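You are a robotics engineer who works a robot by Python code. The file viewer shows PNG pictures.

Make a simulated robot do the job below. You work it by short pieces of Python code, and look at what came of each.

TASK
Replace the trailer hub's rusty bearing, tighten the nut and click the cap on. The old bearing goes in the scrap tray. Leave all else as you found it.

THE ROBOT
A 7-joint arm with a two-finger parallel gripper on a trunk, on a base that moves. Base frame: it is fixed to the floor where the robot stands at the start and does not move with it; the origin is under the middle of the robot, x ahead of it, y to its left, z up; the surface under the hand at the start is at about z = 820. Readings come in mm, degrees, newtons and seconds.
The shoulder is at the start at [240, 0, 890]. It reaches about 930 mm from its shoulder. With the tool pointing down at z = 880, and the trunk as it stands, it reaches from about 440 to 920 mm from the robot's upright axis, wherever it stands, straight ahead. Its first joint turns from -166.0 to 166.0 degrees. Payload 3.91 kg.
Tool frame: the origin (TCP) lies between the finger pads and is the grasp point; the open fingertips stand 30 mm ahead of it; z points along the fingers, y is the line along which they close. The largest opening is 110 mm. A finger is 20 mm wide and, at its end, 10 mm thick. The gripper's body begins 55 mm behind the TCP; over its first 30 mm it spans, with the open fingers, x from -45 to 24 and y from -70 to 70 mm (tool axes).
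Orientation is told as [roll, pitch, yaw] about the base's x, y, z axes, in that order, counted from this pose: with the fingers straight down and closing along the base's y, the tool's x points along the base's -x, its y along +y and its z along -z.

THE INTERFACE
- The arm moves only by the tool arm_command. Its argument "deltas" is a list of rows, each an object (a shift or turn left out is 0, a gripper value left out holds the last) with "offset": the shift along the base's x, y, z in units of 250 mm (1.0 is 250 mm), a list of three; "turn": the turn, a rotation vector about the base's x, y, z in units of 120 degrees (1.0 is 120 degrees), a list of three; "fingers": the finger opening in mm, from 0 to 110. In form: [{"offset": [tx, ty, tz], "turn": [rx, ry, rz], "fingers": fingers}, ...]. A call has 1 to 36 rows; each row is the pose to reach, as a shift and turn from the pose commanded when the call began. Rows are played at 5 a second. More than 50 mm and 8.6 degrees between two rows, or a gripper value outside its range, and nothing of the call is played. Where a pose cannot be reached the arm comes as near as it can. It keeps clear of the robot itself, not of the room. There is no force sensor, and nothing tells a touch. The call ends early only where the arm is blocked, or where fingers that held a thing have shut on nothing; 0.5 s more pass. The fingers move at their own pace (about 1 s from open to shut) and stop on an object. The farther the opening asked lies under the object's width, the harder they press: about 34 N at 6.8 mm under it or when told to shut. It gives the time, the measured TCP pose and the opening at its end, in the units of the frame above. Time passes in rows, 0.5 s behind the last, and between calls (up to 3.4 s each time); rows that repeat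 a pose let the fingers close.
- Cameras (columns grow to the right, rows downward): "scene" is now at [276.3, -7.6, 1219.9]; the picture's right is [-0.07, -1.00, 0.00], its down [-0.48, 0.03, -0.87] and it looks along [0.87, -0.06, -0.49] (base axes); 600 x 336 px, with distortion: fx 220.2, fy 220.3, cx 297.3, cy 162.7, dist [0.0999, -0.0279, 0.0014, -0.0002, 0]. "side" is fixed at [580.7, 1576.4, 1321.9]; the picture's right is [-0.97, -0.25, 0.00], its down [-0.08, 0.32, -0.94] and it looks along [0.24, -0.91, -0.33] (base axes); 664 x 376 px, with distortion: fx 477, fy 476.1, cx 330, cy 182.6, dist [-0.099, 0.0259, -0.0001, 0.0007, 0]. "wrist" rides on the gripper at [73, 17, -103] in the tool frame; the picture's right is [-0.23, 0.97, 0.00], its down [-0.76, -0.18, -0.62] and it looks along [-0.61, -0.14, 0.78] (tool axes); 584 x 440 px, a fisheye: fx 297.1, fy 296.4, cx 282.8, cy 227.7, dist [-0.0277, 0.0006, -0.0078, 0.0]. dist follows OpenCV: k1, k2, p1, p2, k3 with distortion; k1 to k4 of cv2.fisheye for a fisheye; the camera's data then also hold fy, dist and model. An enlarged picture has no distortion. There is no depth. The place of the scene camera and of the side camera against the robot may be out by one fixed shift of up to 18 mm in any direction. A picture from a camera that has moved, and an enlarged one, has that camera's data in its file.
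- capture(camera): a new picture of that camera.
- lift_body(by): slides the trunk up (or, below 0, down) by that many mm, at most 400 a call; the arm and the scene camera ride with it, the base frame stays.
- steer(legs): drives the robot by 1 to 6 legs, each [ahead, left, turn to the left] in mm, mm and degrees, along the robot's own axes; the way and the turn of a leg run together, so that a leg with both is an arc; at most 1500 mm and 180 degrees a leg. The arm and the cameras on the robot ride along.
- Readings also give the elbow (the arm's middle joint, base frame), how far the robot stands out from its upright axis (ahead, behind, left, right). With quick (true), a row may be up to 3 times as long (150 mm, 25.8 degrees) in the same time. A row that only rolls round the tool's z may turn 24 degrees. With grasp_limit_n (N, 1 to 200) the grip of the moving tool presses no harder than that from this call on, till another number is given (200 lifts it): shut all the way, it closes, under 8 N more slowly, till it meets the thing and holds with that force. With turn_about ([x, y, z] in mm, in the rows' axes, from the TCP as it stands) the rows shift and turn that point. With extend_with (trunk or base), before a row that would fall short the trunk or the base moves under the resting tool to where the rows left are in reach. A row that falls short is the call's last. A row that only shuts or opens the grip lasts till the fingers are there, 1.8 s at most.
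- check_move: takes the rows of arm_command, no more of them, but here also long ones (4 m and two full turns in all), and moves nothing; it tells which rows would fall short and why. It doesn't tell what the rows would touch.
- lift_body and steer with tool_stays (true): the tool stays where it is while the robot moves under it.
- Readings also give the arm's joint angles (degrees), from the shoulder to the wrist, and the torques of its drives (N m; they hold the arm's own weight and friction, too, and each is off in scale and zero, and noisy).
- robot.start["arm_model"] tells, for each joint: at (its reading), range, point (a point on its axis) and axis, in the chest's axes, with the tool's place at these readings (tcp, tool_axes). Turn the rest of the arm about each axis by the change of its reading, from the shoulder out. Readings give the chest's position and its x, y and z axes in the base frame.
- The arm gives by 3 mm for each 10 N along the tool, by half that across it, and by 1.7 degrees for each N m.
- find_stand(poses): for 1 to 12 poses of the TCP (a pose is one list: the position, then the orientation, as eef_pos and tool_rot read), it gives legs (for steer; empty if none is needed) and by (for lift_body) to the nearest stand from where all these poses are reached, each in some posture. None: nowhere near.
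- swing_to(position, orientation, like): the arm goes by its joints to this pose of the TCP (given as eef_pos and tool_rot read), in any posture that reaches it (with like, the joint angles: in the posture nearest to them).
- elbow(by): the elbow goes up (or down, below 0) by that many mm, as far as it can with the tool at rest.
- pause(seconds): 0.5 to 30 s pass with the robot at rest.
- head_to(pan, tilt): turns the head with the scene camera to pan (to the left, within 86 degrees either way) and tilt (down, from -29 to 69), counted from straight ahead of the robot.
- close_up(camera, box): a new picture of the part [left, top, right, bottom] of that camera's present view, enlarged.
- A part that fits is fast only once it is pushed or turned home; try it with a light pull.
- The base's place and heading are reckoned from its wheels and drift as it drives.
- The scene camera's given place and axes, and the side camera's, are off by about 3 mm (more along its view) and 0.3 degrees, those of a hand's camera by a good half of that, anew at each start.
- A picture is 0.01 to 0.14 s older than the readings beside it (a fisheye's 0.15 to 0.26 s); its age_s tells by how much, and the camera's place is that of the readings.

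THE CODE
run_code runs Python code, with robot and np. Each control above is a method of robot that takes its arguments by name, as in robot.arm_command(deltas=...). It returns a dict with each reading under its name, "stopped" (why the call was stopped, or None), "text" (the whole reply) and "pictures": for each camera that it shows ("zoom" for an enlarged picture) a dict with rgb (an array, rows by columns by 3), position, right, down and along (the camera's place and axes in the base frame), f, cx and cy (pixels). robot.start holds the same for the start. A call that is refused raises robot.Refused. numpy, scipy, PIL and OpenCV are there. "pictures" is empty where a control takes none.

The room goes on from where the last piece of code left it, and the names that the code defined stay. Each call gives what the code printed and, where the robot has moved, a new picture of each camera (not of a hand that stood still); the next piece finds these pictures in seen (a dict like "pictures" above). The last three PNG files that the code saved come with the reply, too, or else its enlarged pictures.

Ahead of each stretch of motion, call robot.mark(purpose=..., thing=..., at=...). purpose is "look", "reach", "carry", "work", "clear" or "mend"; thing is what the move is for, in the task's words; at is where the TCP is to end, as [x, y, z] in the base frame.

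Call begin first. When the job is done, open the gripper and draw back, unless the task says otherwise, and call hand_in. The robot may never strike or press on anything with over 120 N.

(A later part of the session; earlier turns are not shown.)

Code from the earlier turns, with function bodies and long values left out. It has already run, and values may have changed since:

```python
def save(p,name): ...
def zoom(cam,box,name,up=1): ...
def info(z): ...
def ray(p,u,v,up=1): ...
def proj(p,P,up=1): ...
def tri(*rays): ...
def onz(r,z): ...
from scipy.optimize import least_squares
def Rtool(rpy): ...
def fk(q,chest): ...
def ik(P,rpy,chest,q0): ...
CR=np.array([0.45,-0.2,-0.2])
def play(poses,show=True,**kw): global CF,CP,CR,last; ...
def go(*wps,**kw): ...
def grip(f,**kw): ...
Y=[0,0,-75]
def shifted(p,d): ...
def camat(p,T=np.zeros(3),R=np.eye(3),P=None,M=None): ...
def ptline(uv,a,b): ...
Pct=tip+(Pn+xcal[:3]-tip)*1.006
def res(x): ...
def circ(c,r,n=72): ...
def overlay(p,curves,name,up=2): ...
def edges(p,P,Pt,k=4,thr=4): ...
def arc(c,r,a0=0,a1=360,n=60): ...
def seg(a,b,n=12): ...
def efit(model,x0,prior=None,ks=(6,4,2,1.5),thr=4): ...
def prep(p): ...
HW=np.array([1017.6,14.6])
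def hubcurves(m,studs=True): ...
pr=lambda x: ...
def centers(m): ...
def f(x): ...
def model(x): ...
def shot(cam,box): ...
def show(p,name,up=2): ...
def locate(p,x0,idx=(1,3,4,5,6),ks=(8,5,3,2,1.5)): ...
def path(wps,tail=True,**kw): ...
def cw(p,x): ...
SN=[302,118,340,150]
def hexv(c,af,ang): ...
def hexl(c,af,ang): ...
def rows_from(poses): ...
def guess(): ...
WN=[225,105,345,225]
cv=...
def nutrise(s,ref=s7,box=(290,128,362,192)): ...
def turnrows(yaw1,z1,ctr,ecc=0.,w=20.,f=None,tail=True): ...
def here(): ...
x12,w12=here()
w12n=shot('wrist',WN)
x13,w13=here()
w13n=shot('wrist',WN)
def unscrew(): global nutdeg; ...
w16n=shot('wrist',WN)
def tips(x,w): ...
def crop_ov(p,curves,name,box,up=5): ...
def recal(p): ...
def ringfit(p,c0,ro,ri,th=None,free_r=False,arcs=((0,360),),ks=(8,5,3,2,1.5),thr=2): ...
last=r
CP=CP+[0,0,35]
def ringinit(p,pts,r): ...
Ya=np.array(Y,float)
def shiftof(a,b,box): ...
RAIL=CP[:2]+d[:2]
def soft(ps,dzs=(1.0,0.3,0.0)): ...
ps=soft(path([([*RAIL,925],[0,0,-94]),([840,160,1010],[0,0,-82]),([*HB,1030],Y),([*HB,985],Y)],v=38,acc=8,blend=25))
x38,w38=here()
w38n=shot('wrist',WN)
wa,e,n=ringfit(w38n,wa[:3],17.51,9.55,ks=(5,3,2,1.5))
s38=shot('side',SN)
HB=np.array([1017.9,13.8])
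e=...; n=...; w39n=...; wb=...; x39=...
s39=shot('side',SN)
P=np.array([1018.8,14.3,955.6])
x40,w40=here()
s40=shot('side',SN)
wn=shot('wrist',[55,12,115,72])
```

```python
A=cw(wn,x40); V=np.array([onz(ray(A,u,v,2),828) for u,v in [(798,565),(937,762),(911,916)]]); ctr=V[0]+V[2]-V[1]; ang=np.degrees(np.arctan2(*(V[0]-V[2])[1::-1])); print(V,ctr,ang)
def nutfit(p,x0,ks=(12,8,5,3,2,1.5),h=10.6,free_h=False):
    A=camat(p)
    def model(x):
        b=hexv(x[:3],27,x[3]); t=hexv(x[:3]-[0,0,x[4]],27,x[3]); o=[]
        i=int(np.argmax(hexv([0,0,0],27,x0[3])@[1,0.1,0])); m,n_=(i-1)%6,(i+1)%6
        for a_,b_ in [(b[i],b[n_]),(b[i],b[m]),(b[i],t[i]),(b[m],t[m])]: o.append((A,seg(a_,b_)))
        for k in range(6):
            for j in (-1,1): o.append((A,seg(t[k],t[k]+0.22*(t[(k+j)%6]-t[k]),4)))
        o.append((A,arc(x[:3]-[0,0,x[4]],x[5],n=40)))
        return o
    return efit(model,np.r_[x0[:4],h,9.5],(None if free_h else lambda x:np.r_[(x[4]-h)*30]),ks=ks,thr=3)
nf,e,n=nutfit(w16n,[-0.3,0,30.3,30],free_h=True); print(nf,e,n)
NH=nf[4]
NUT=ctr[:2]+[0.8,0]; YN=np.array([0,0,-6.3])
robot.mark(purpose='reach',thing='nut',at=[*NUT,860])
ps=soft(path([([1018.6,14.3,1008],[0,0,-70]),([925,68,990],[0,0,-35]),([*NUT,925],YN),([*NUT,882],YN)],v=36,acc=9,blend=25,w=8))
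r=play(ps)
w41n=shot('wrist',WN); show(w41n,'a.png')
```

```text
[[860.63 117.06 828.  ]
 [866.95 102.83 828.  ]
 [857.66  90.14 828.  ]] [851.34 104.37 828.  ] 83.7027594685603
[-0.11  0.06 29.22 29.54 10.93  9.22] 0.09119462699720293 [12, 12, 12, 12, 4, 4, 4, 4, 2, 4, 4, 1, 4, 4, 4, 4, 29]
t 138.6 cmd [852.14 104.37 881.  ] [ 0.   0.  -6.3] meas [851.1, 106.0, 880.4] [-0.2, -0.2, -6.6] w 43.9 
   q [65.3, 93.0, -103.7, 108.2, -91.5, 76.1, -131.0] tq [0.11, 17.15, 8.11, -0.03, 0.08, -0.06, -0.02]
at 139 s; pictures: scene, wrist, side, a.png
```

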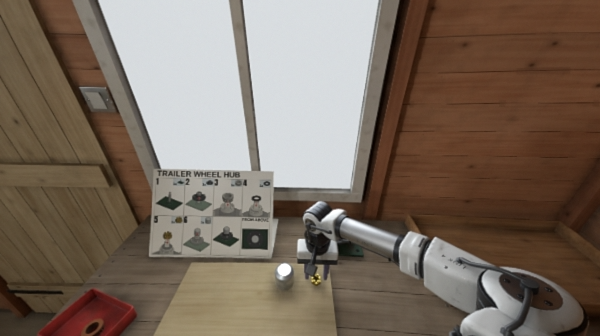

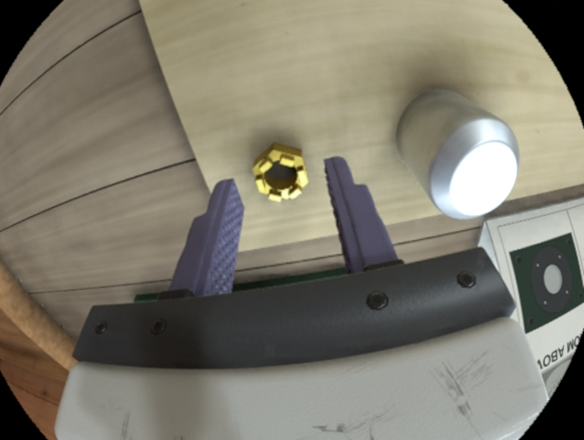

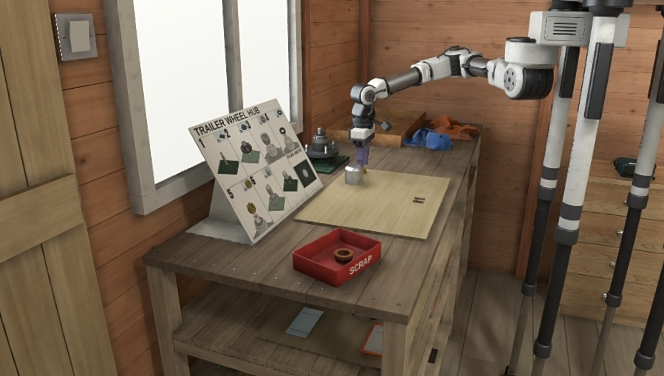

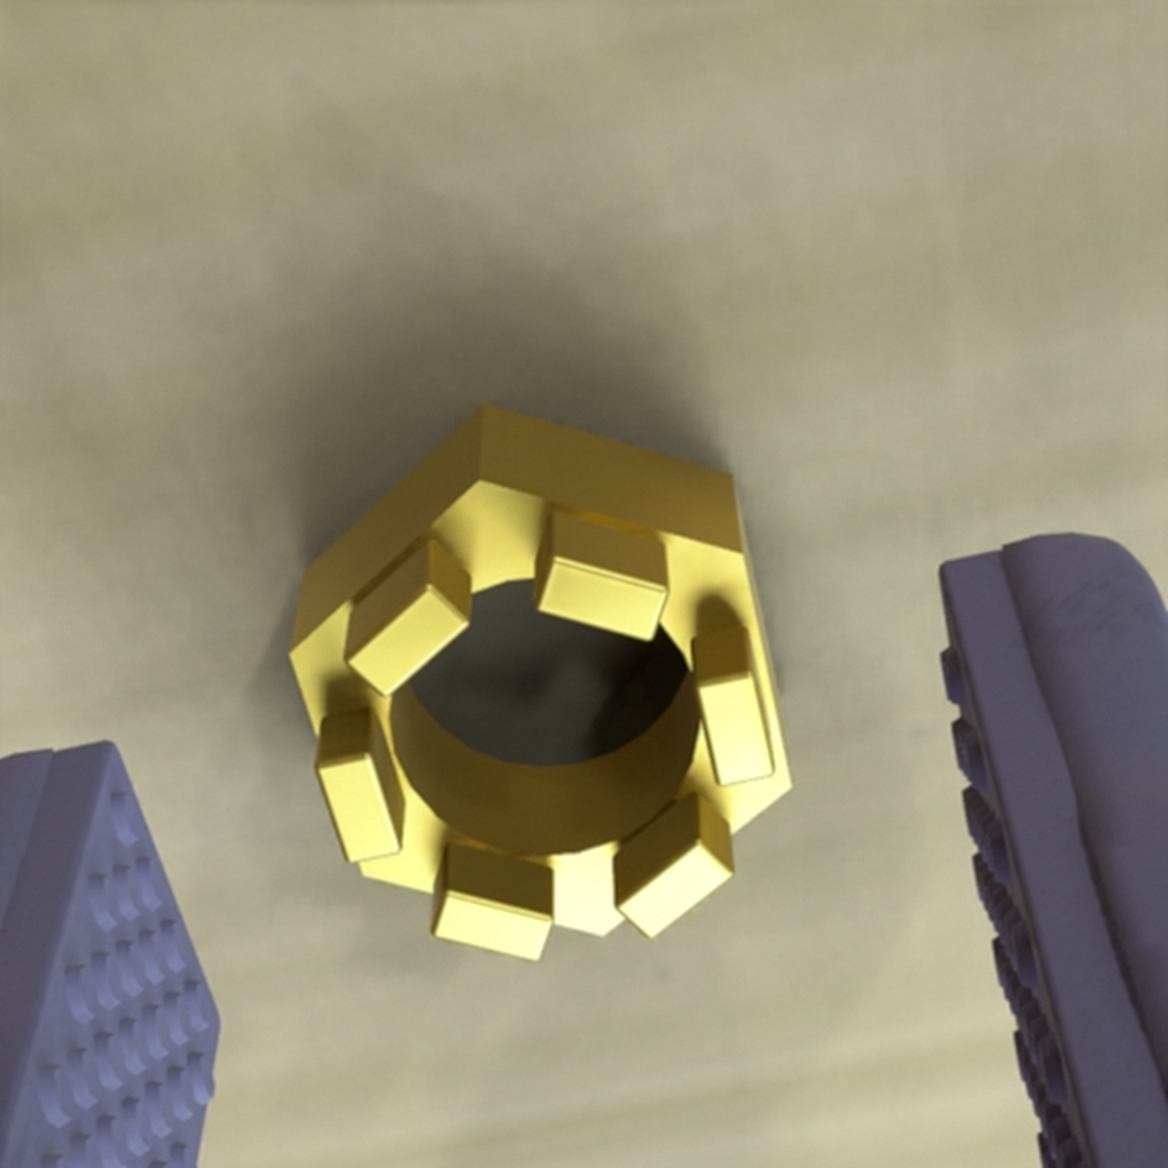

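```python
def nutinit(p,bpts,tpts):
    A=camat(p)
    def f(x):
        b=hexv(x[:3],27,x[3]); t=hexv(x[:3]-[0,0,x[4]],27,x[3])
        return np.r_[np.concatenate([proj(A,b[i],2)[0]-uv for i,uv in bpts]),np.concatenate([proj(A,t[i],2)[0]-uv for i,uv in tpts])]
    s=least_squares(f,[0,0,50,30,11]); return s.x,np.abs(s.fun).max()
xi,e=nutinit(w41n,[(5,(485,404)),(0,(733,477)),(4,(305,572))],[(5,(480,480)),(0,(743,553)),(4,(290,657)),(1,(793,787)),(2,(605,938)),(3,(363,876))]); print(xi,e)
nf,e,n=nutfit(w41n,xi,ks=(3,2,1.5),h=11); print(nf,e,n,Rtool(YN)@nf[:3])
for p,xv in [(w12n,x12),(w13n,x13)]:
    g,e,n=nutfit(p,[0,0,31.5,30],h=11); print(g,e,xv[:3]+Rtool(xv[3:])@g[:3])
```

```text
[-0.42 -0.91 51.88 29.56 10.92] 2.085544844487913
[-0.37 -0.98 52.02 29.65 11.    9.22] 0.06337507832281465 [12, 12, 12, 11, 4, 4, 4, 4, 3, 4, 4, 1, 4, 4, 4, 4, 27] [  0.26  -1.02 -52.02]
[ 0.36 -0.18 30.36 30.19 11.01  9.23] 0.15451655637498218 [1017.19   14.46  932.45]
[ 0.44  0.12 30.18 29.79 11.    9.21] 0.15036639317505815 [1017.11   14.98  933.88]
at 139 s; pictures: none, as the robot has not moved
```

```python
def nutcorr(g): return Pct+(np.array(g[:3])-Pct)*1.01
d=Rtool(YN)@nutcorr(nf); NUT=CP[:2]+d[:2]; print(d,NUT)
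ps=path([([*NUT,859.7],YN)],v=10,acc=5); ps.append((ps[-1][0],ps[-1][1],0))
r=play(ps); w42n=shot('wrist',WN); nf,e,n=nutfit(w42n,[0.7,0.1,30.6,30],h=11); print(nf,e,n,nutcorr(nf))
overlay(camat(w42n),[hexl(nf[:3],27,nf[3]),hexl(nf[:3]-[0,0,11],27,nf[3]),circ(nf[:3]-[0,0,11],nf[5])],'a.png')
```

```text
[  0.98  -1.28 -53.54] [853.12 103.09]
t 140.7 cmd [853.12 103.09 859.7 ] [ 0.   0.  -6.3] meas [851.5, 104.5, 861.1] [-0.2, -0.2, -6.6] w 26.0 
   q [64.8, 91.5, -105.7, 107.2, -93.4, 74.6, -131.2] tq [-0.19, 17.54, 8.12, 0.36, 0.08, -0.05, -0.02]
[ 0.43  0.06 30.87 29.83 11.    9.22] 0.10360059073930869 [12, 12, 12, 6, 2, 2, 0, 3, 2, 4, 3, 3, 1, 3, 4, 4, 26] [-0.3  -0.11 32.18]
at 141 s; pictures: scene, wrist, side, a.png
```

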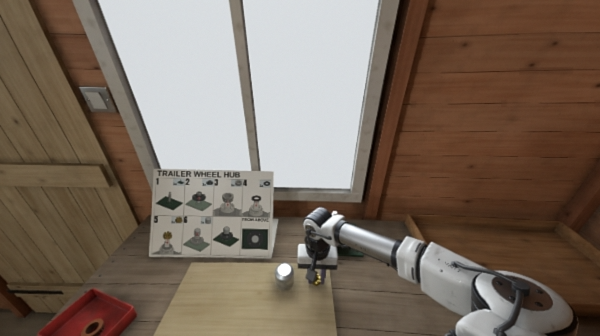

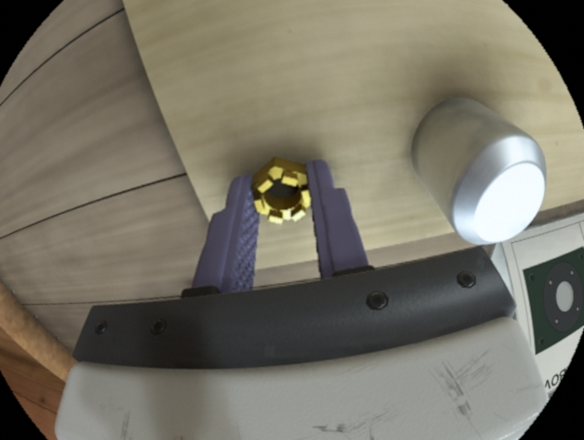

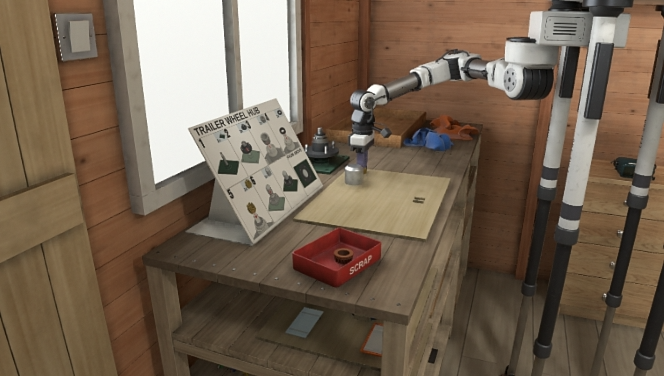

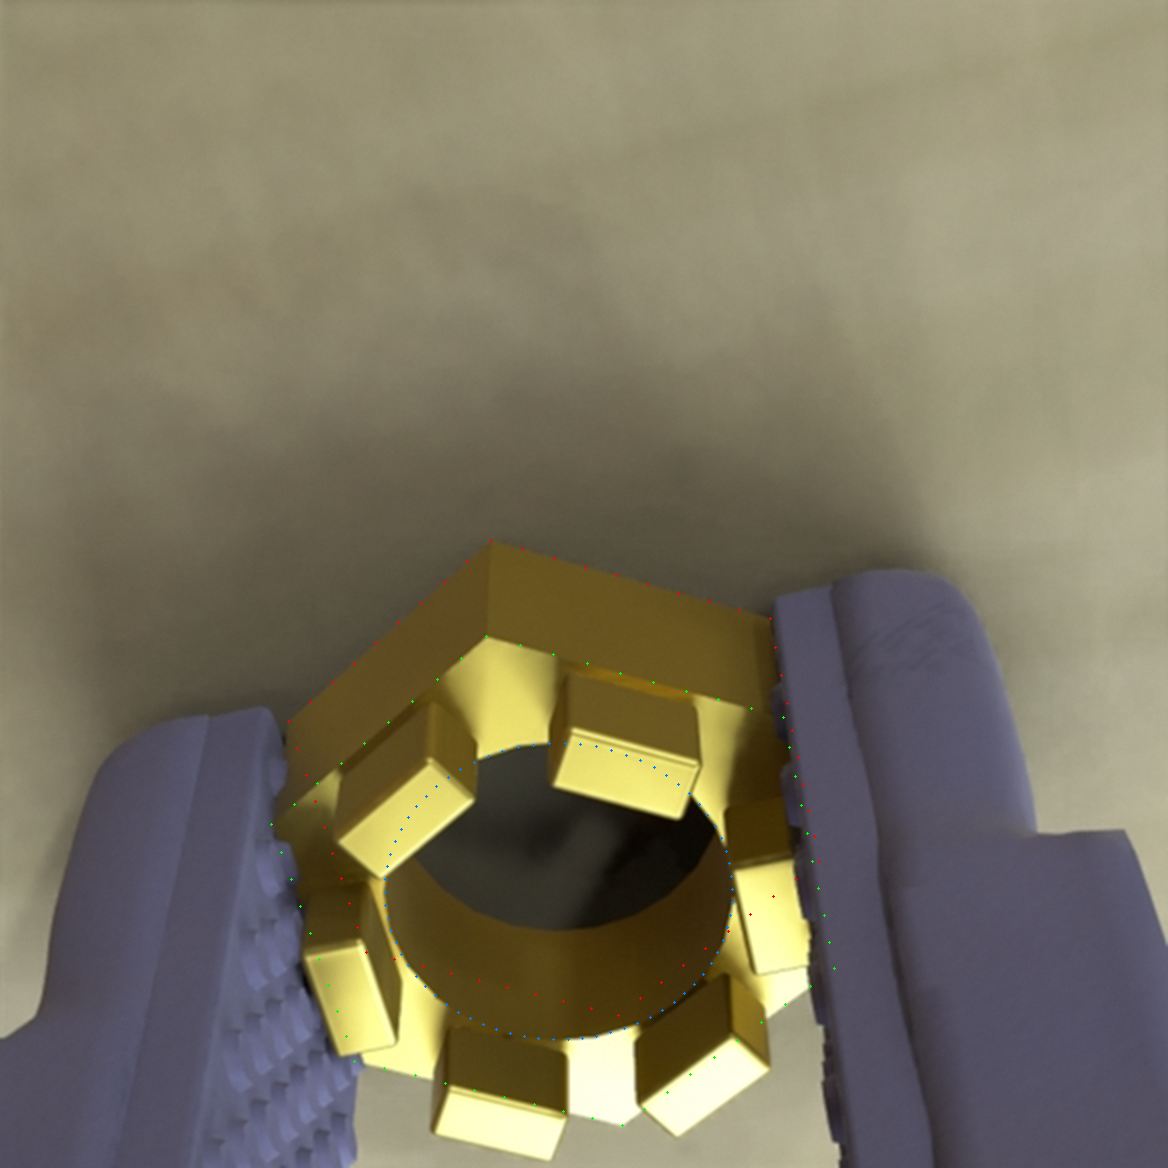

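```python
HN=np.array([1018.3,13.7]); YN=np.array([0,0,-6.9]); ng=nutcorr(nf)
robot.mark(purpose='carry',thing='nut',at=[*HN,968])
ps=soft(path([([*NUT,925],YN),([930,65,1015],YN),([*HN,1030],YN),([*HN,987],YN)],v=36,acc=8,blend=25))
r=play(ps)
x43,w43=here(); w43n=shot('wrist',WN); nf,e,n=nutfit(w43n,nf,h=11,ks=(4,3,2,1.5)); print(nutcorr(nf), x43[:3]+Rtool(x43[3:])@ng)
overlay(cw(w43n,x43),cv[2:],'a.png'); s43=shot('side',SN); show(s43,'b.png',1); CN=[312,201,356,241]; c43=shot('scene',CN); show(c43,'c.png')
```

```text
t 144.3 cmd [1018.3   13.7  986. ] [ 0.   0.  -6.9] meas [1017.2, 16.0, 985.8] [-0.1, -0.1, -7.0] w 26.0 
   q [46.8, 96.5, -96.4, 60.2, -81.3, 87.7, -160.4] tq [-0.09, 23.83, 6.96, -1.62, -0.03, -0.13, -0.03]
   vis [1018.03   15.27  986.81   -0.12   -0.24   -7.1 ] 0.12 [24, 24, 24, 24, 94, 19, 16, 16, 6]
[-0.29 -0.09 32.13] [1018.44   15.05  954.64]
at 144 s; pictures: scene, wrist, side, a.png, b.png, c.png
```

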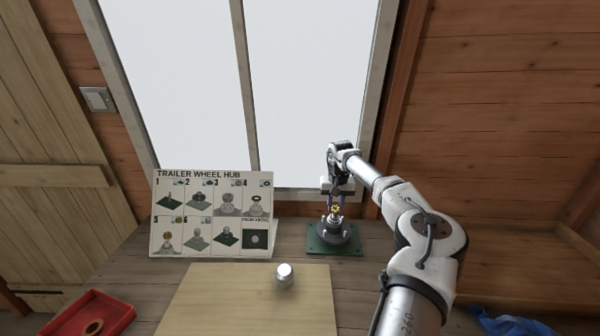

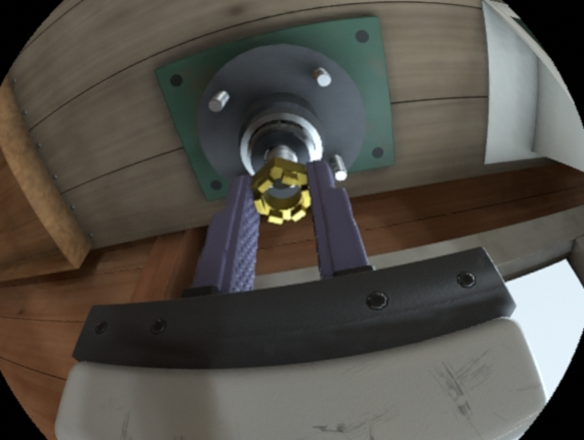

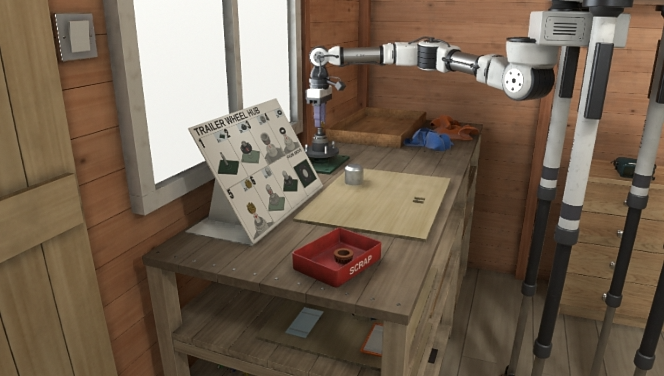

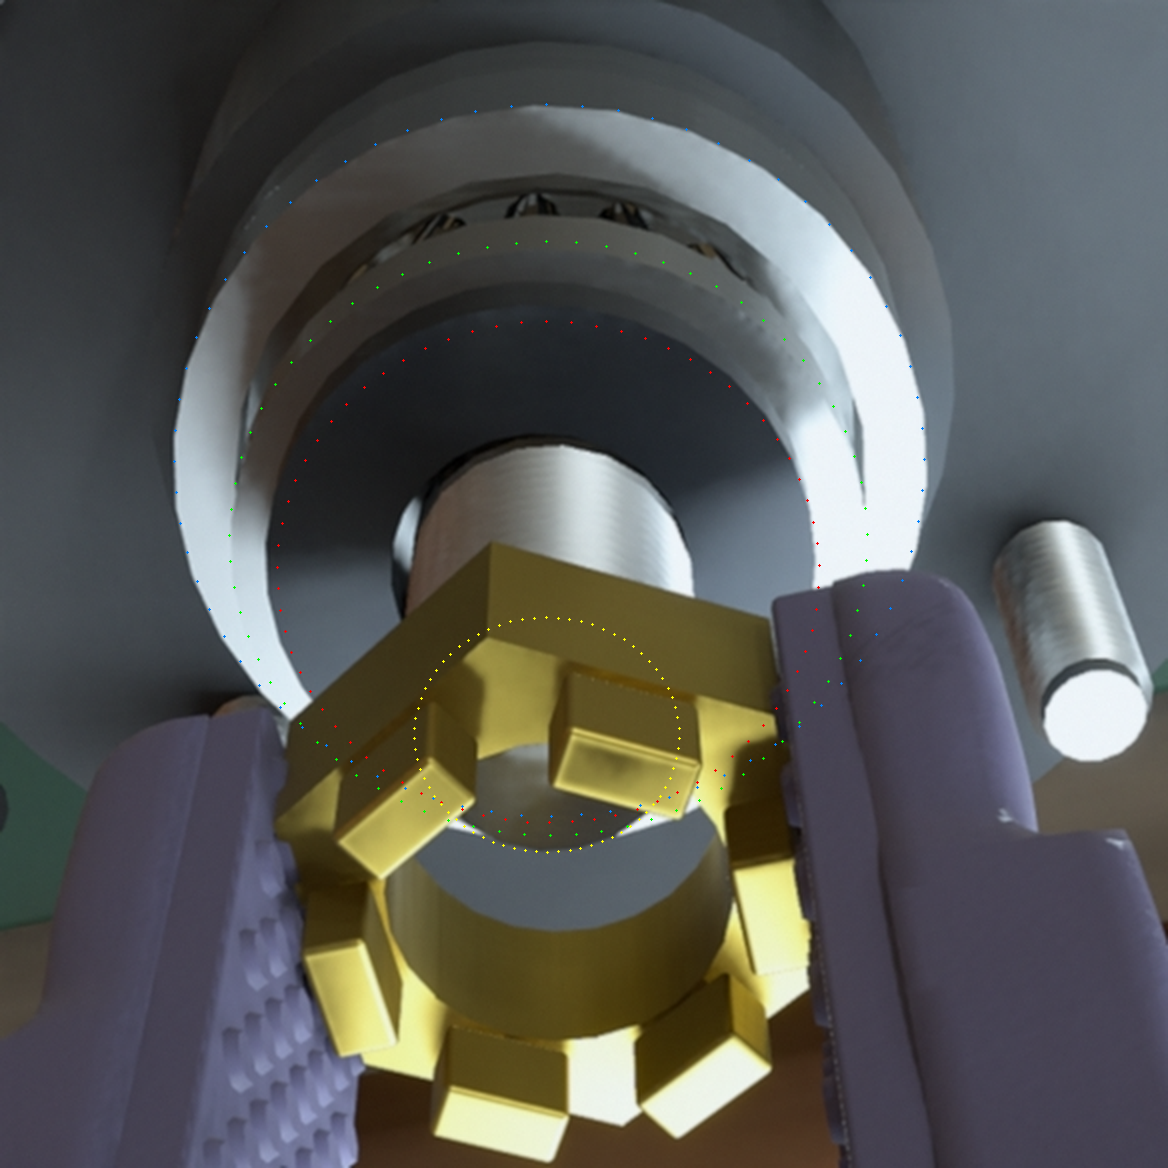

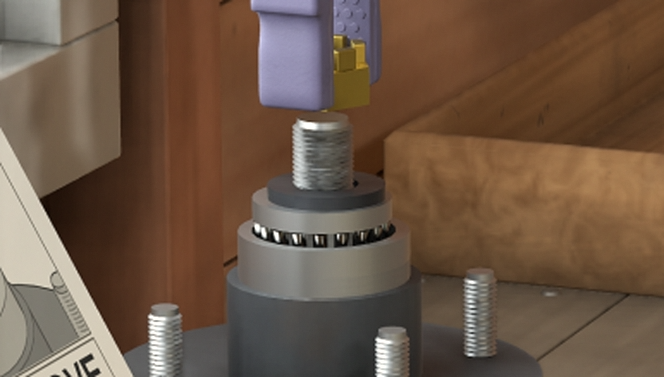

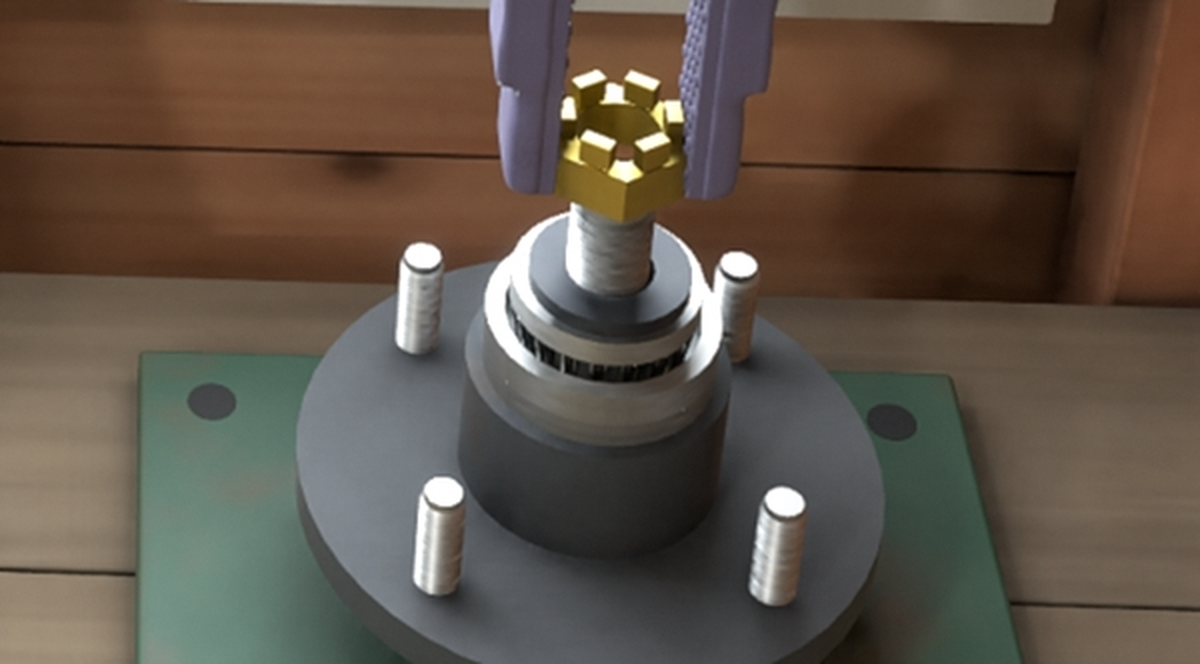

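```python
HN=np.array([1018.1,13.4])
r=go(([*HN,984],YN),([*HN,976],YN),v=3,acc=3,blend=1,tail=False)
if last['joint torques'][1]>21.5:
    r=go(([*HN,966],YN),v=3.5,acc=3)
x44,w44=here(); w44n=shot('wrist',WN); nf,e,n=nutfit(w44n,nf,h=11,ks=(4,3,2,1.5)); print(nutcorr(nf), x44[:3]+Rtool(x44[3:])@nutcorr(nf))
overlay(cw(w44n,x44),cv[2:],'a.png',1); s44=shot('side',SN); show(s44,'b.png',1); c44=shot('scene',CN); show(c44,'c.png',1)
```

```text
t 145.7 cmd [1018.1   13.4  976. ] [ 0.   0.  -6.9] meas [1016.1, 15.7, 978.5] [-0.1, -0.1, -7.0] w 26.0 
   q [47.1, 95.9, -96.8, 60.8, -81.7, 86.9, -160.2] tq [-0.39, 23.76, 6.9, -2.09, -0.05, -0.03, -0.06]
t 147.0 cmd [1018.1   13.4  966. ] [ 0.   0.  -6.9] meas [1016.9, 16.2, 968.8] [-0.1, -0.2, -7.0] w 26.0 
   q [47.1, 95.1, -97.2, 60.8, -82.1, 86.1, -160.2] tq [1.45, 22.57, 5.62, -1.89, -0.05, 1.02, -0.06]
   vis [1017.46   14.91  968.08   -0.09   -0.33   -7.09] 0.13 [24, 24, 24, 24, 92, 13, 18, 17, 4]
[-0.2  -0.06 32.01] [1017.82   14.76  936.07]
at 147 s; pictures: scene, wrist, side, a.png, b.png, c.png
```

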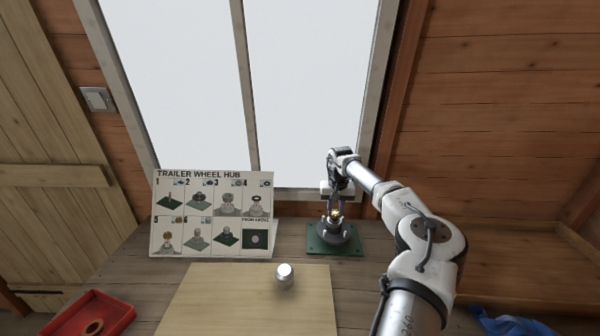

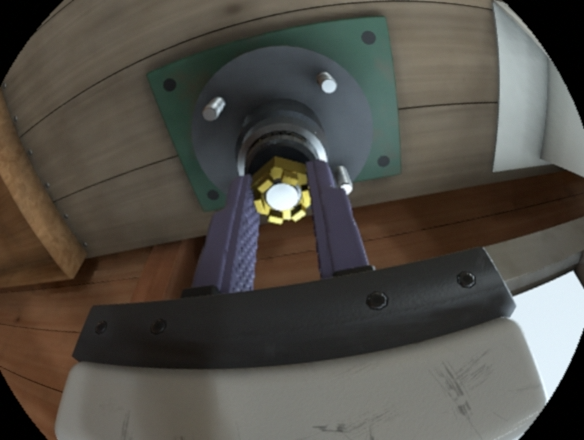

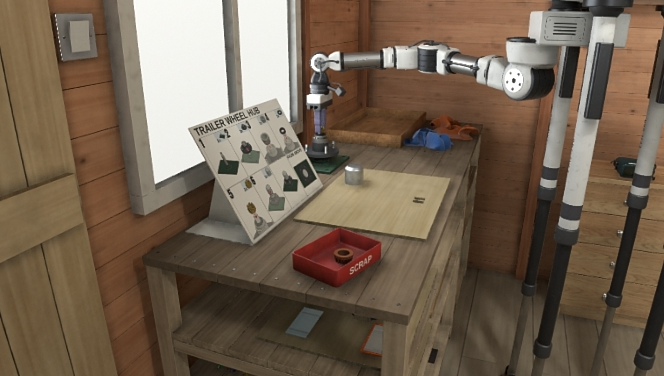

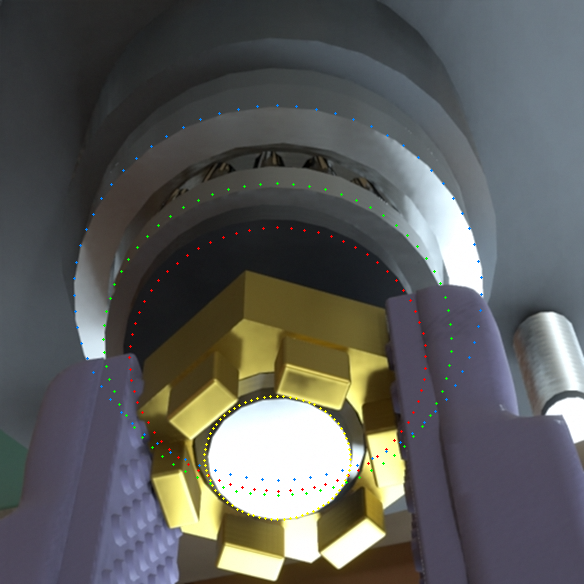

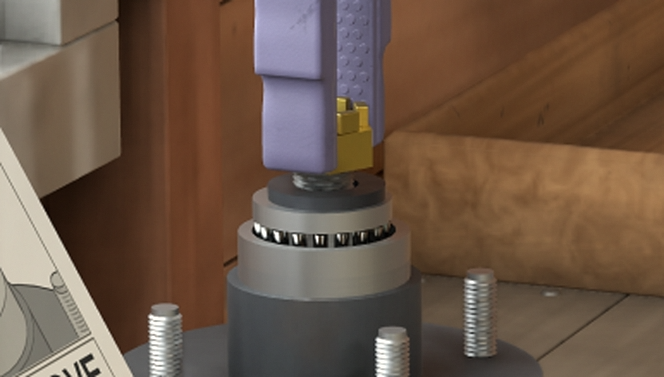

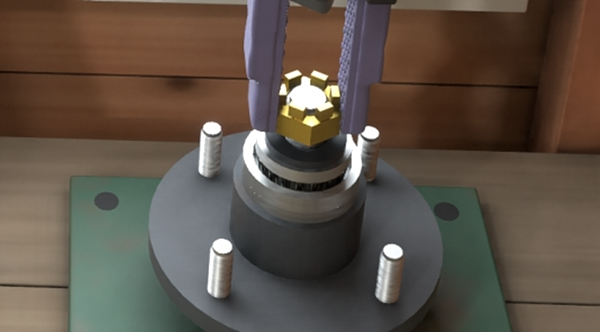

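```python
HN=np.array([1018.5,13.2])
robot.mark(purpose='work',thing='nut',at=[*HN,966.8])
r=play(turnrows(-306.9,965.0,HN,0,w=18))
def nutnow():
    x,w=here(); wn=shot('wrist',WN); g,e,n=nutfit(wn,[0.5,0.1,30.7,30],h=11); P=x[:3]+Rtool(x[3:])@nutcorr(g); print('   nut in tool',nutcorr(g),round(g[3],1),'world',P,'e',round(e,2)); return x,wn,g,P
x45,w45n,g,P=nutnow(); show(w45n,'a.png',1); s45=shot('side',SN); show(s45,'b.png'); print(nutrise(s45,box=(278,128,338,190)))
```

```text
t 151.4 cmd [1018.5   13.2  965. ] [   0.     0.  -306.9] meas [1017.8, 15.6, 966.6] [0.0, -0.2, 52.8] w 26.0 
   q [44.8, 103.2, -112.2, 60.4, -67.0, 77.8, 137.5] tq [1.9, 22.12, 4.19, -4.43, -0.41, 0.16, 0.02]
   vis [1017.43   14.65  966.79   -0.04   -0.27 -305.76] 0.17 [24, 24, 24, 11, 91, 5, 18, 10, 19]
   nut in tool [-0.26 -0.08 32.12] 29.8 world [1017.75   14.93  934.67] e 0.17
(3.1, -0.15, 0.26)
at 151 s; pictures: scene, wrist, side, a.png, b.png
```

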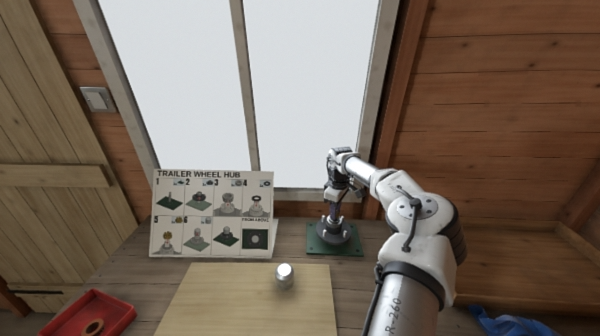

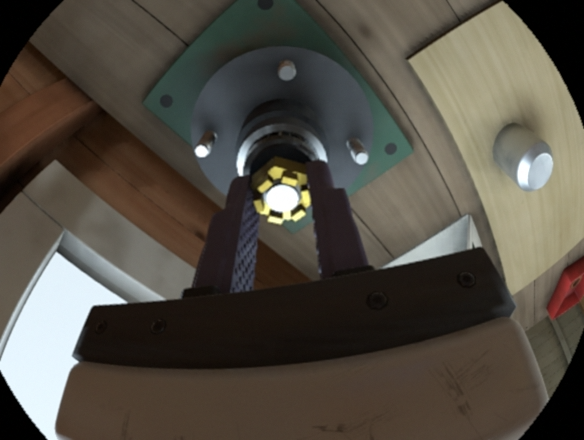

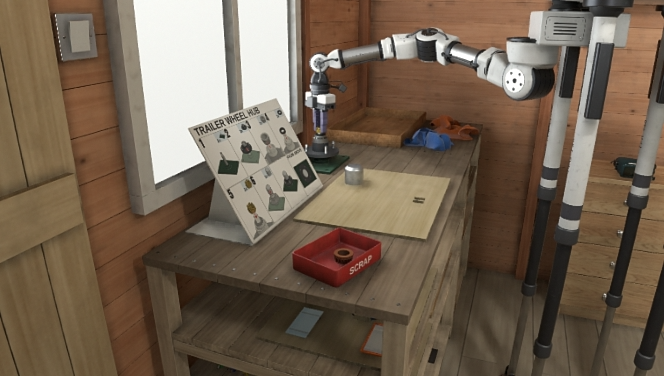

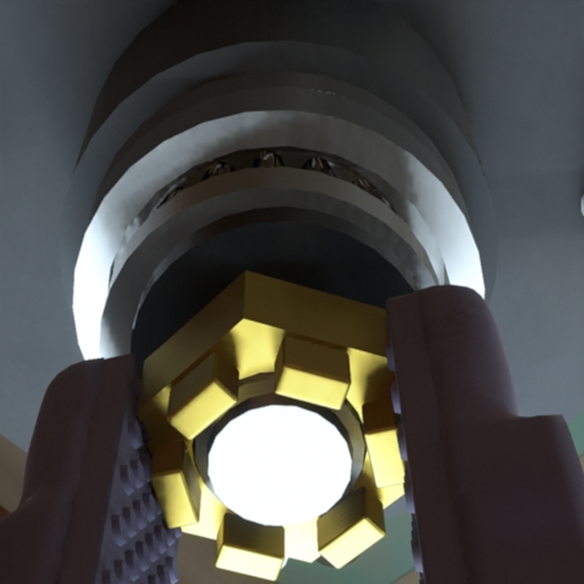

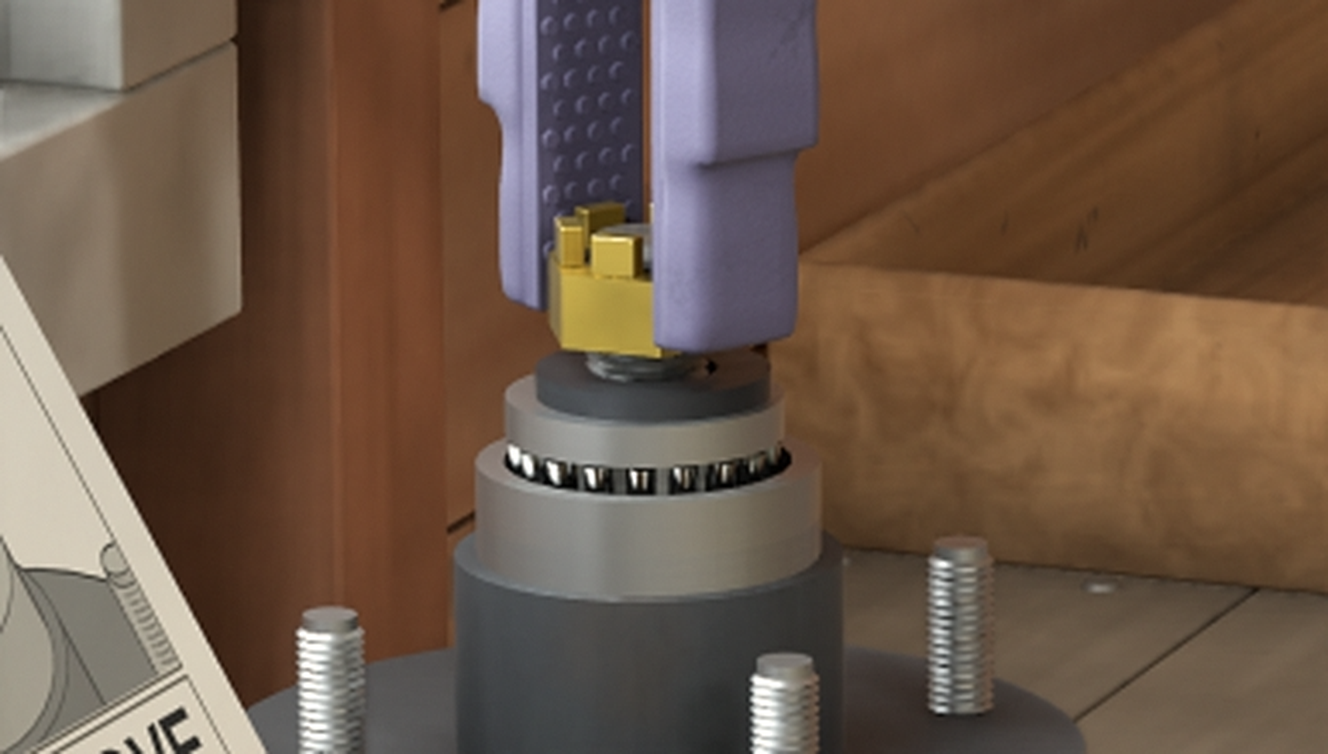

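```python
scr=300
def regrip(znut):
    z=znut+31.6
    play([(np.r_[CP[:2],z],CR.copy(),42)],show=False)
    if last['width']<36: print('not open',last['width']); robot.pause(seconds=0.5)
    play([(np.r_[p[:2],z],o,f) for p,o,f in turnrows(-6.9,z,HN,0,w=23,f=42)])
    x,wn,g,P=nutnow()
    return x,g,P,z
for i in range(3):
    zn=936-scr/240
    robot.mark(purpose='work',thing='nut',at=[*HN,zn+30.4])
    x,g,P,z=regrip(zn)
    if last['stopped'] or np.linalg.norm(x[:2]-HW)>2.2 or abs(g[3]-30)>6 or abs(P[2]-zn)>0.8: print('check'); break
    grip(0,show=False)
    play(turnrows(-306.9,z-1.6,HN,0,w=20))
    if last['stopped']: break
    scr+=300; x,wn,g,P=nutnow()
    if last['width']>27: print('wide'); break
print(scr); s46=shot('side',SN); show(s46,'b.png')
```

```text
t 155.8 cmd [1018.5    13.2   966.35] [ 0.   0.  -6.9] meas [1016.2, 16.0, 968.0] [0.2, -0.2, -6.7] w 42.0 
   q [47.2, 94.5, -96.3, 60.7, -82.8, 86.5, -160.5] tq [-0.39, 24.02, 7.03, -1.07, 0.11, 0.05, -0.01]
   vis [1017.29   14.73  966.99    0.18   -0.28   -7.44] 0.13 [24, 24, 11, 24, 96, 3, 17, 16, 11]
   nut in tool [-0.42  0.02 32.26] 29.4 world [1017.88   14.77  934.73] e 0.18
t 160.9 cmd [1018.5    13.2   964.75] [   0.     0.  -306.9] meas [1017.3, 16.1, 965.0] [0.2, -0.2, 52.8] w 26.1 
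   q [44.8, 103.2, -112.2, 60.3, -67.0, 78.1, 137.4] tq [2.18, 24.67, 5.48, -4.64, -0.54, 0.11, 0.07]
   vis [1017.35   14.45  965.65    0.11   -0.14 -306.72] 0.16 [24, 24, 24, 9, 94, 11, 18, 11, 16]
   nut in tool [-0.49 -0.06 32.11] 29.9 world [1017.69   14.91  933.54] e 0.12
t 165.4 cmd [1018.5   13.2  965.1] [ 0.   0.  -6.9] meas [1016.3, 15.9, 965.7] [-0.1, -0.2, -6.7] w 42.0 
   q [47.2, 94.5, -96.5, 60.8, -83.1, 86.4, -160.4] tq [-0.71, 24.6, 6.93, -0.97, 0.06, -0.01, 0.02]
   vis [1017.24   14.58  964.78   -0.01   -0.32   -7.35] 0.13 [24, 24, 12, 24, 95, 4, 17, 16, 13]
   nut in tool [-0.47  0.25 31.32] 29.6 world [1017.91   14.74  933.46] e 0.17
t 170.7 cmd [1018.5   13.2  963.5] [   0.     0.  -306.9] meas [1016.3, 14.9, 963.8] [-0.1, 0.0, 52.9] w 26.2 
   q [45.3, 102.1, -110.5, 60.6, -69.0, 78.6, 137.9] tq [-1.07, 24.43, 6.85, -4.44, 0.17, -0.2, 0.07]
   vis [1017.31   14.5   963.33   -0.06   -0.19 -306.72] 0.18 [24, 24, 24, 11, 92, 13, 18, 10, 18]
   nut in tool [-0.53 -0.07 31.17] 30.0 world [1017.77   14.94  932.17] e 0.14
t 175.2 cmd [1018.5    13.2   963.85] [ 0.   0.  -6.9] meas [1016.9, 14.5, 964.4] [-0.1, 0.0, -6.9] w 42.1 
   q [47.1, 94.2, -96.1, 60.6, -83.5, 86.8, -160.3] tq [-0.96, 24.88, 6.7, -0.85, 0.05, 0.0, -0.05]
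   vis [1017.13   14.36  963.66   -0.22   -0.12   -7.82] 0.14 [24, 24, 14, 24, 99, 0, 16, 16, 11]
   nut in tool [-0.61  0.53 31.42] 29.4 world [1017.86   14.67  932.24] e 0.19
t 181.2 cmd [1018.5    13.2   962.25] [   0.     0.  -306.9] meas [1016.1, 14.7, 961.3] [-0.2, 0.1, 53.0] w 26.2 
   q [45.0, 102.6, -111.6, 60.6, -68.2, 78.1, 137.7] tq [1.46, 26.89, 6.54, -4.92, -0.45, 0.28, 0.04]
   vis [1017.14   14.34  962.29   -0.11    0.02 -306.97] 0.17 [24, 24, 24, 10, 97, 17, 18, 11, 18]
   nut in tool [-0.76 -0.05 31.29] 30.1 world [1017.69   14.87  931.  ] e 0.11
1200
at 181 s; pictures: scene, wrist, side, b.png
```

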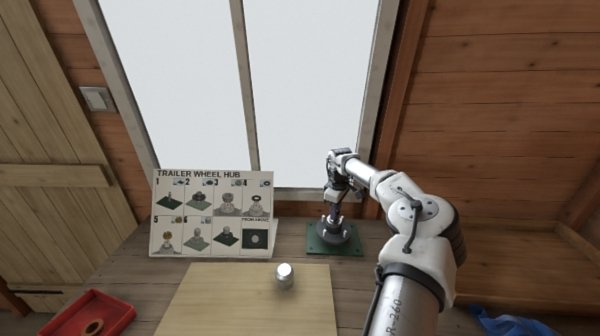

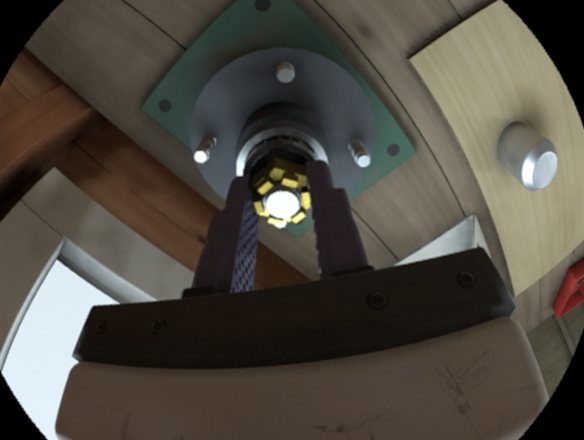

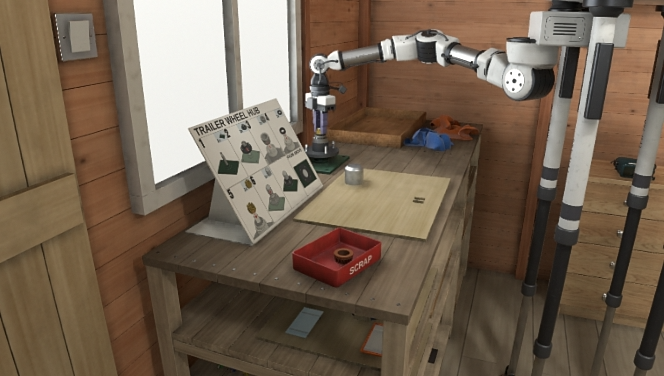

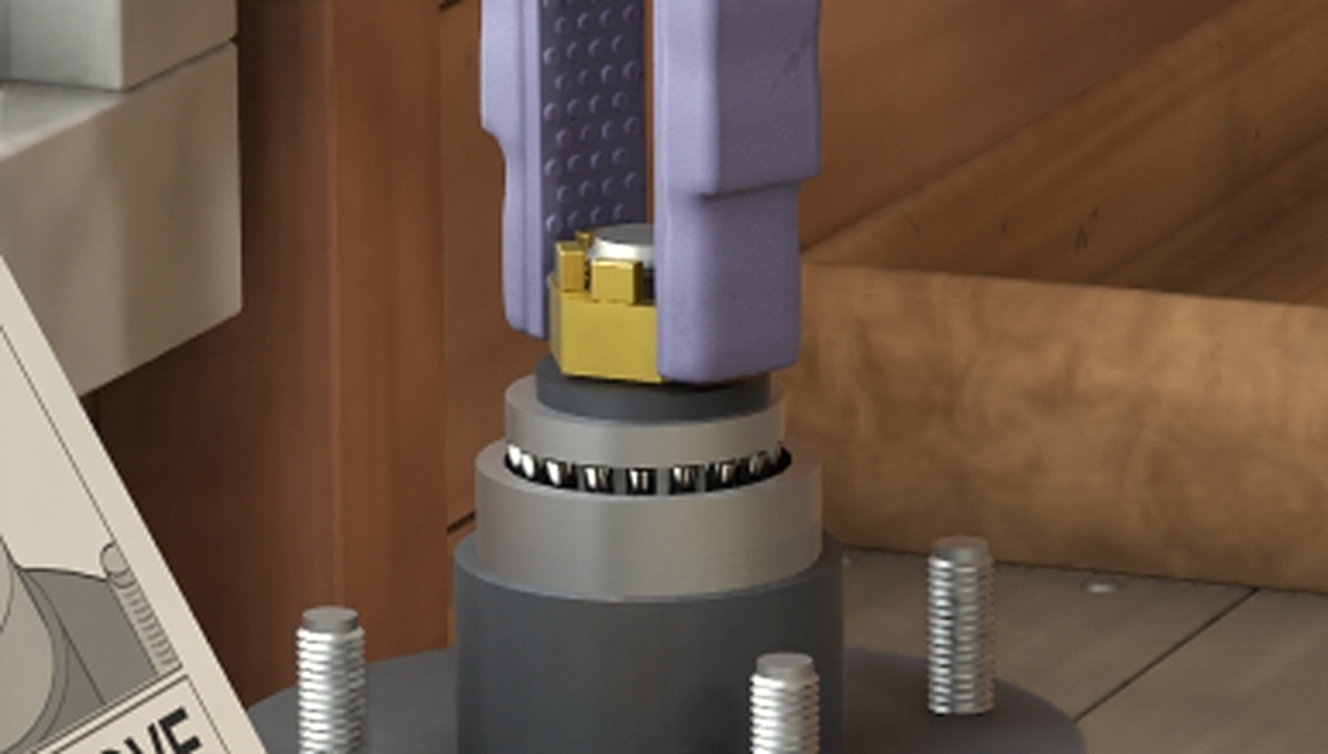

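```python
robot.mark(purpose='work',thing='nut',at=[*HN,961.8])
x,g,P,z=regrip(931.2)
if not(last['stopped'] or np.linalg.norm(x[:2]-HW)>2.2 or abs(g[3]-30)>6):
    grip(0,show=False)
    play(turnrows(-231.9,z-1.0,HN,0,w=18)); x,wn,g,P=nutnow()
    if abs(last['joint torques'][6])<0.25 and not last['stopped']:
        play(turnrows(-248.9,z-1.1,HN,0,w=5)); x,wn,g,P=nutnow()
show(wn,'a.png',1); s47=shot('side',SN); show(s47,'b.png'); print(nutrise(s47))
```

```text
t 186.1 cmd [1018.5   13.2  962.8] [ 0.   0.  -6.9] meas [1016.6, 15.1, 964.3] [0.2, -0.2, -6.9] w 42.2 
   q [47.3, 94.2, -96.3, 60.8, -83.1, 86.3, -160.3] tq [-0.23, 24.2, 6.98, -1.42, 0.09, -0.06, 0.04]
   vis [1016.96   13.87  963.12    0.2    -0.28   -7.01] 0.14 [24, 24, 11, 24, 101, 3, 17, 17, 12]
   nut in tool [-0.7   0.93 32.12] 30.1 world [1017.94   14.8   931.01] e 0.17
t 190.6 cmd [1018.5   13.2  961.8] [   0.     0.  -231.9] meas [1019.1, 15.7, 961.6] [0.0, 0.1, 128.1] w 26.5 
   q [46.0, 99.1, -105.1, 60.3, -74.5, 81.6, 63.4] tq [0.77, 24.74, 6.17, -3.37, 0.31, 1.02, 0.15]
   vis [1017.76   14.27  962.07    0.03   -0.03 -230.56] 0.16 [24, 13, 24, 24, 92, 16, 15, 18, 17]
   nut in tool [-0.77 -0.09 32.1 ] 30.1 world [1017.31   14.93  929.97] e 0.16
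t 192.1 cmd [1018.5   13.2  961.7] [   0.     0.  -248.9] meas [1018.8, 15.6, 961.5] [0.0, 0.0, 111.7] w 26.5 
   q [45.9, 99.6, -106.1, 60.4, -73.5, 81.0, 79.9] tq [1.59, 24.3, 6.4, -2.99, 0.37, 0.7, 0.46]
   vis [1017.52   14.27  961.94   -0.04    0.01 -248.33] 0.15 [24, 10, 24, 24, 91, 17, 3, 18, 18]
   nut in tool [-0.75 -0.09 32.08] 30.0 world [1017.35   15.    929.86] e 0.12
(0.0, -0.07, 0.82)
at 192 s; pictures: scene, wrist, side, a.png, b.png
```

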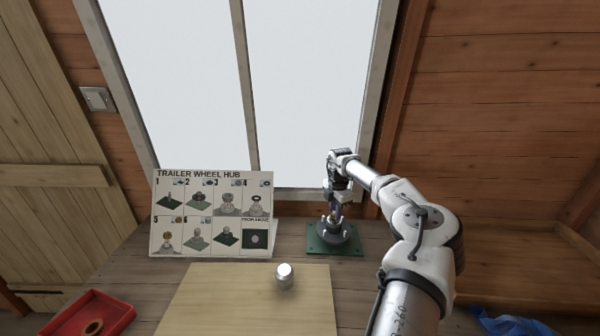

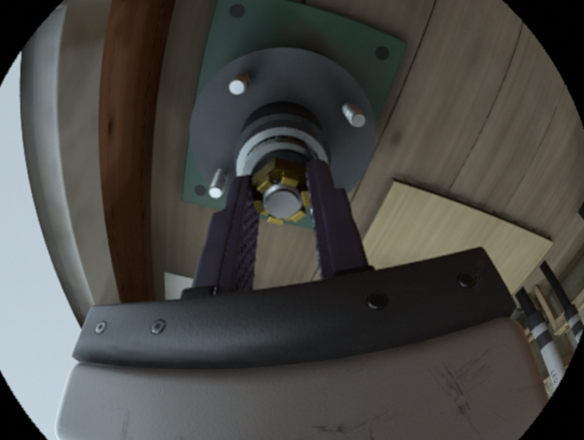

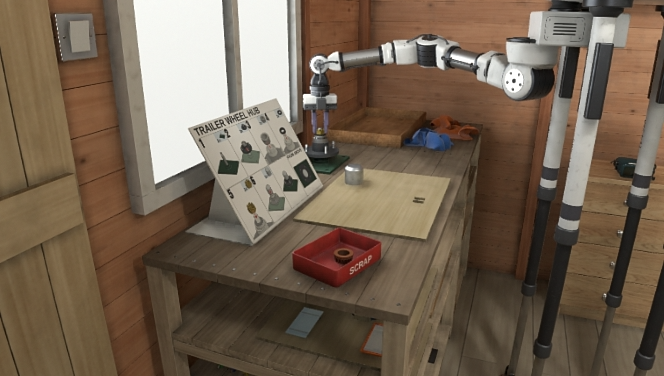

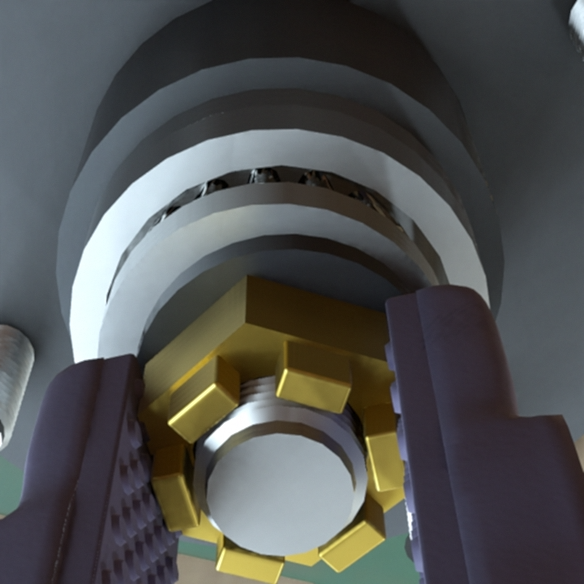

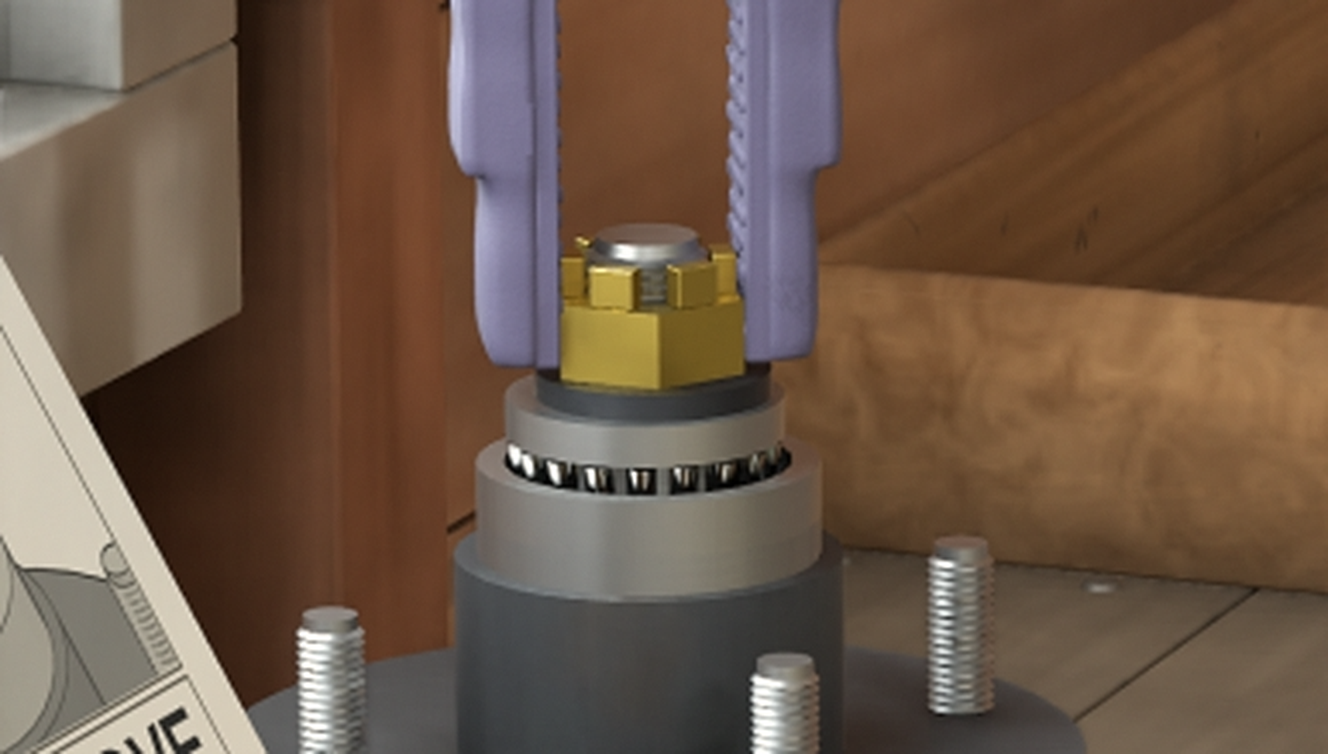

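```python
play(turnrows(-251.9,CP[2],HN,0,w=2)); x,wn,g,P=nutnow(); print('nut angle',x[5]-(g[3]-30))
```

```text
t 193.1 cmd [1018.5   13.2  961.7] [   0.     0.  -251.9] meas [1018.6, 16.0, 961.4] [-0.3, 0.0, 109.8] w 26.2 
   q [46.1, 99.7, -106.2, 60.6, -73.5, 80.7, 81.8] tq [2.51, 24.25, 6.0, -3.92, 0.11, 0.89, 1.0]
   vis [1017.27   14.66  961.87   -0.21    0.03 -250.28] 0.14 [24, 4, 24, 21, 94, 17, 1, 19, 19]
   nut in tool [-0.33 -0.1  32.07] 28.1 world [1017.37   15.03  929.81] e 0.13
nut angle -248.3942445734572
at 193 s; pictures: scene, wrist, side, 306_zoom.png, 307_zoom.png
```

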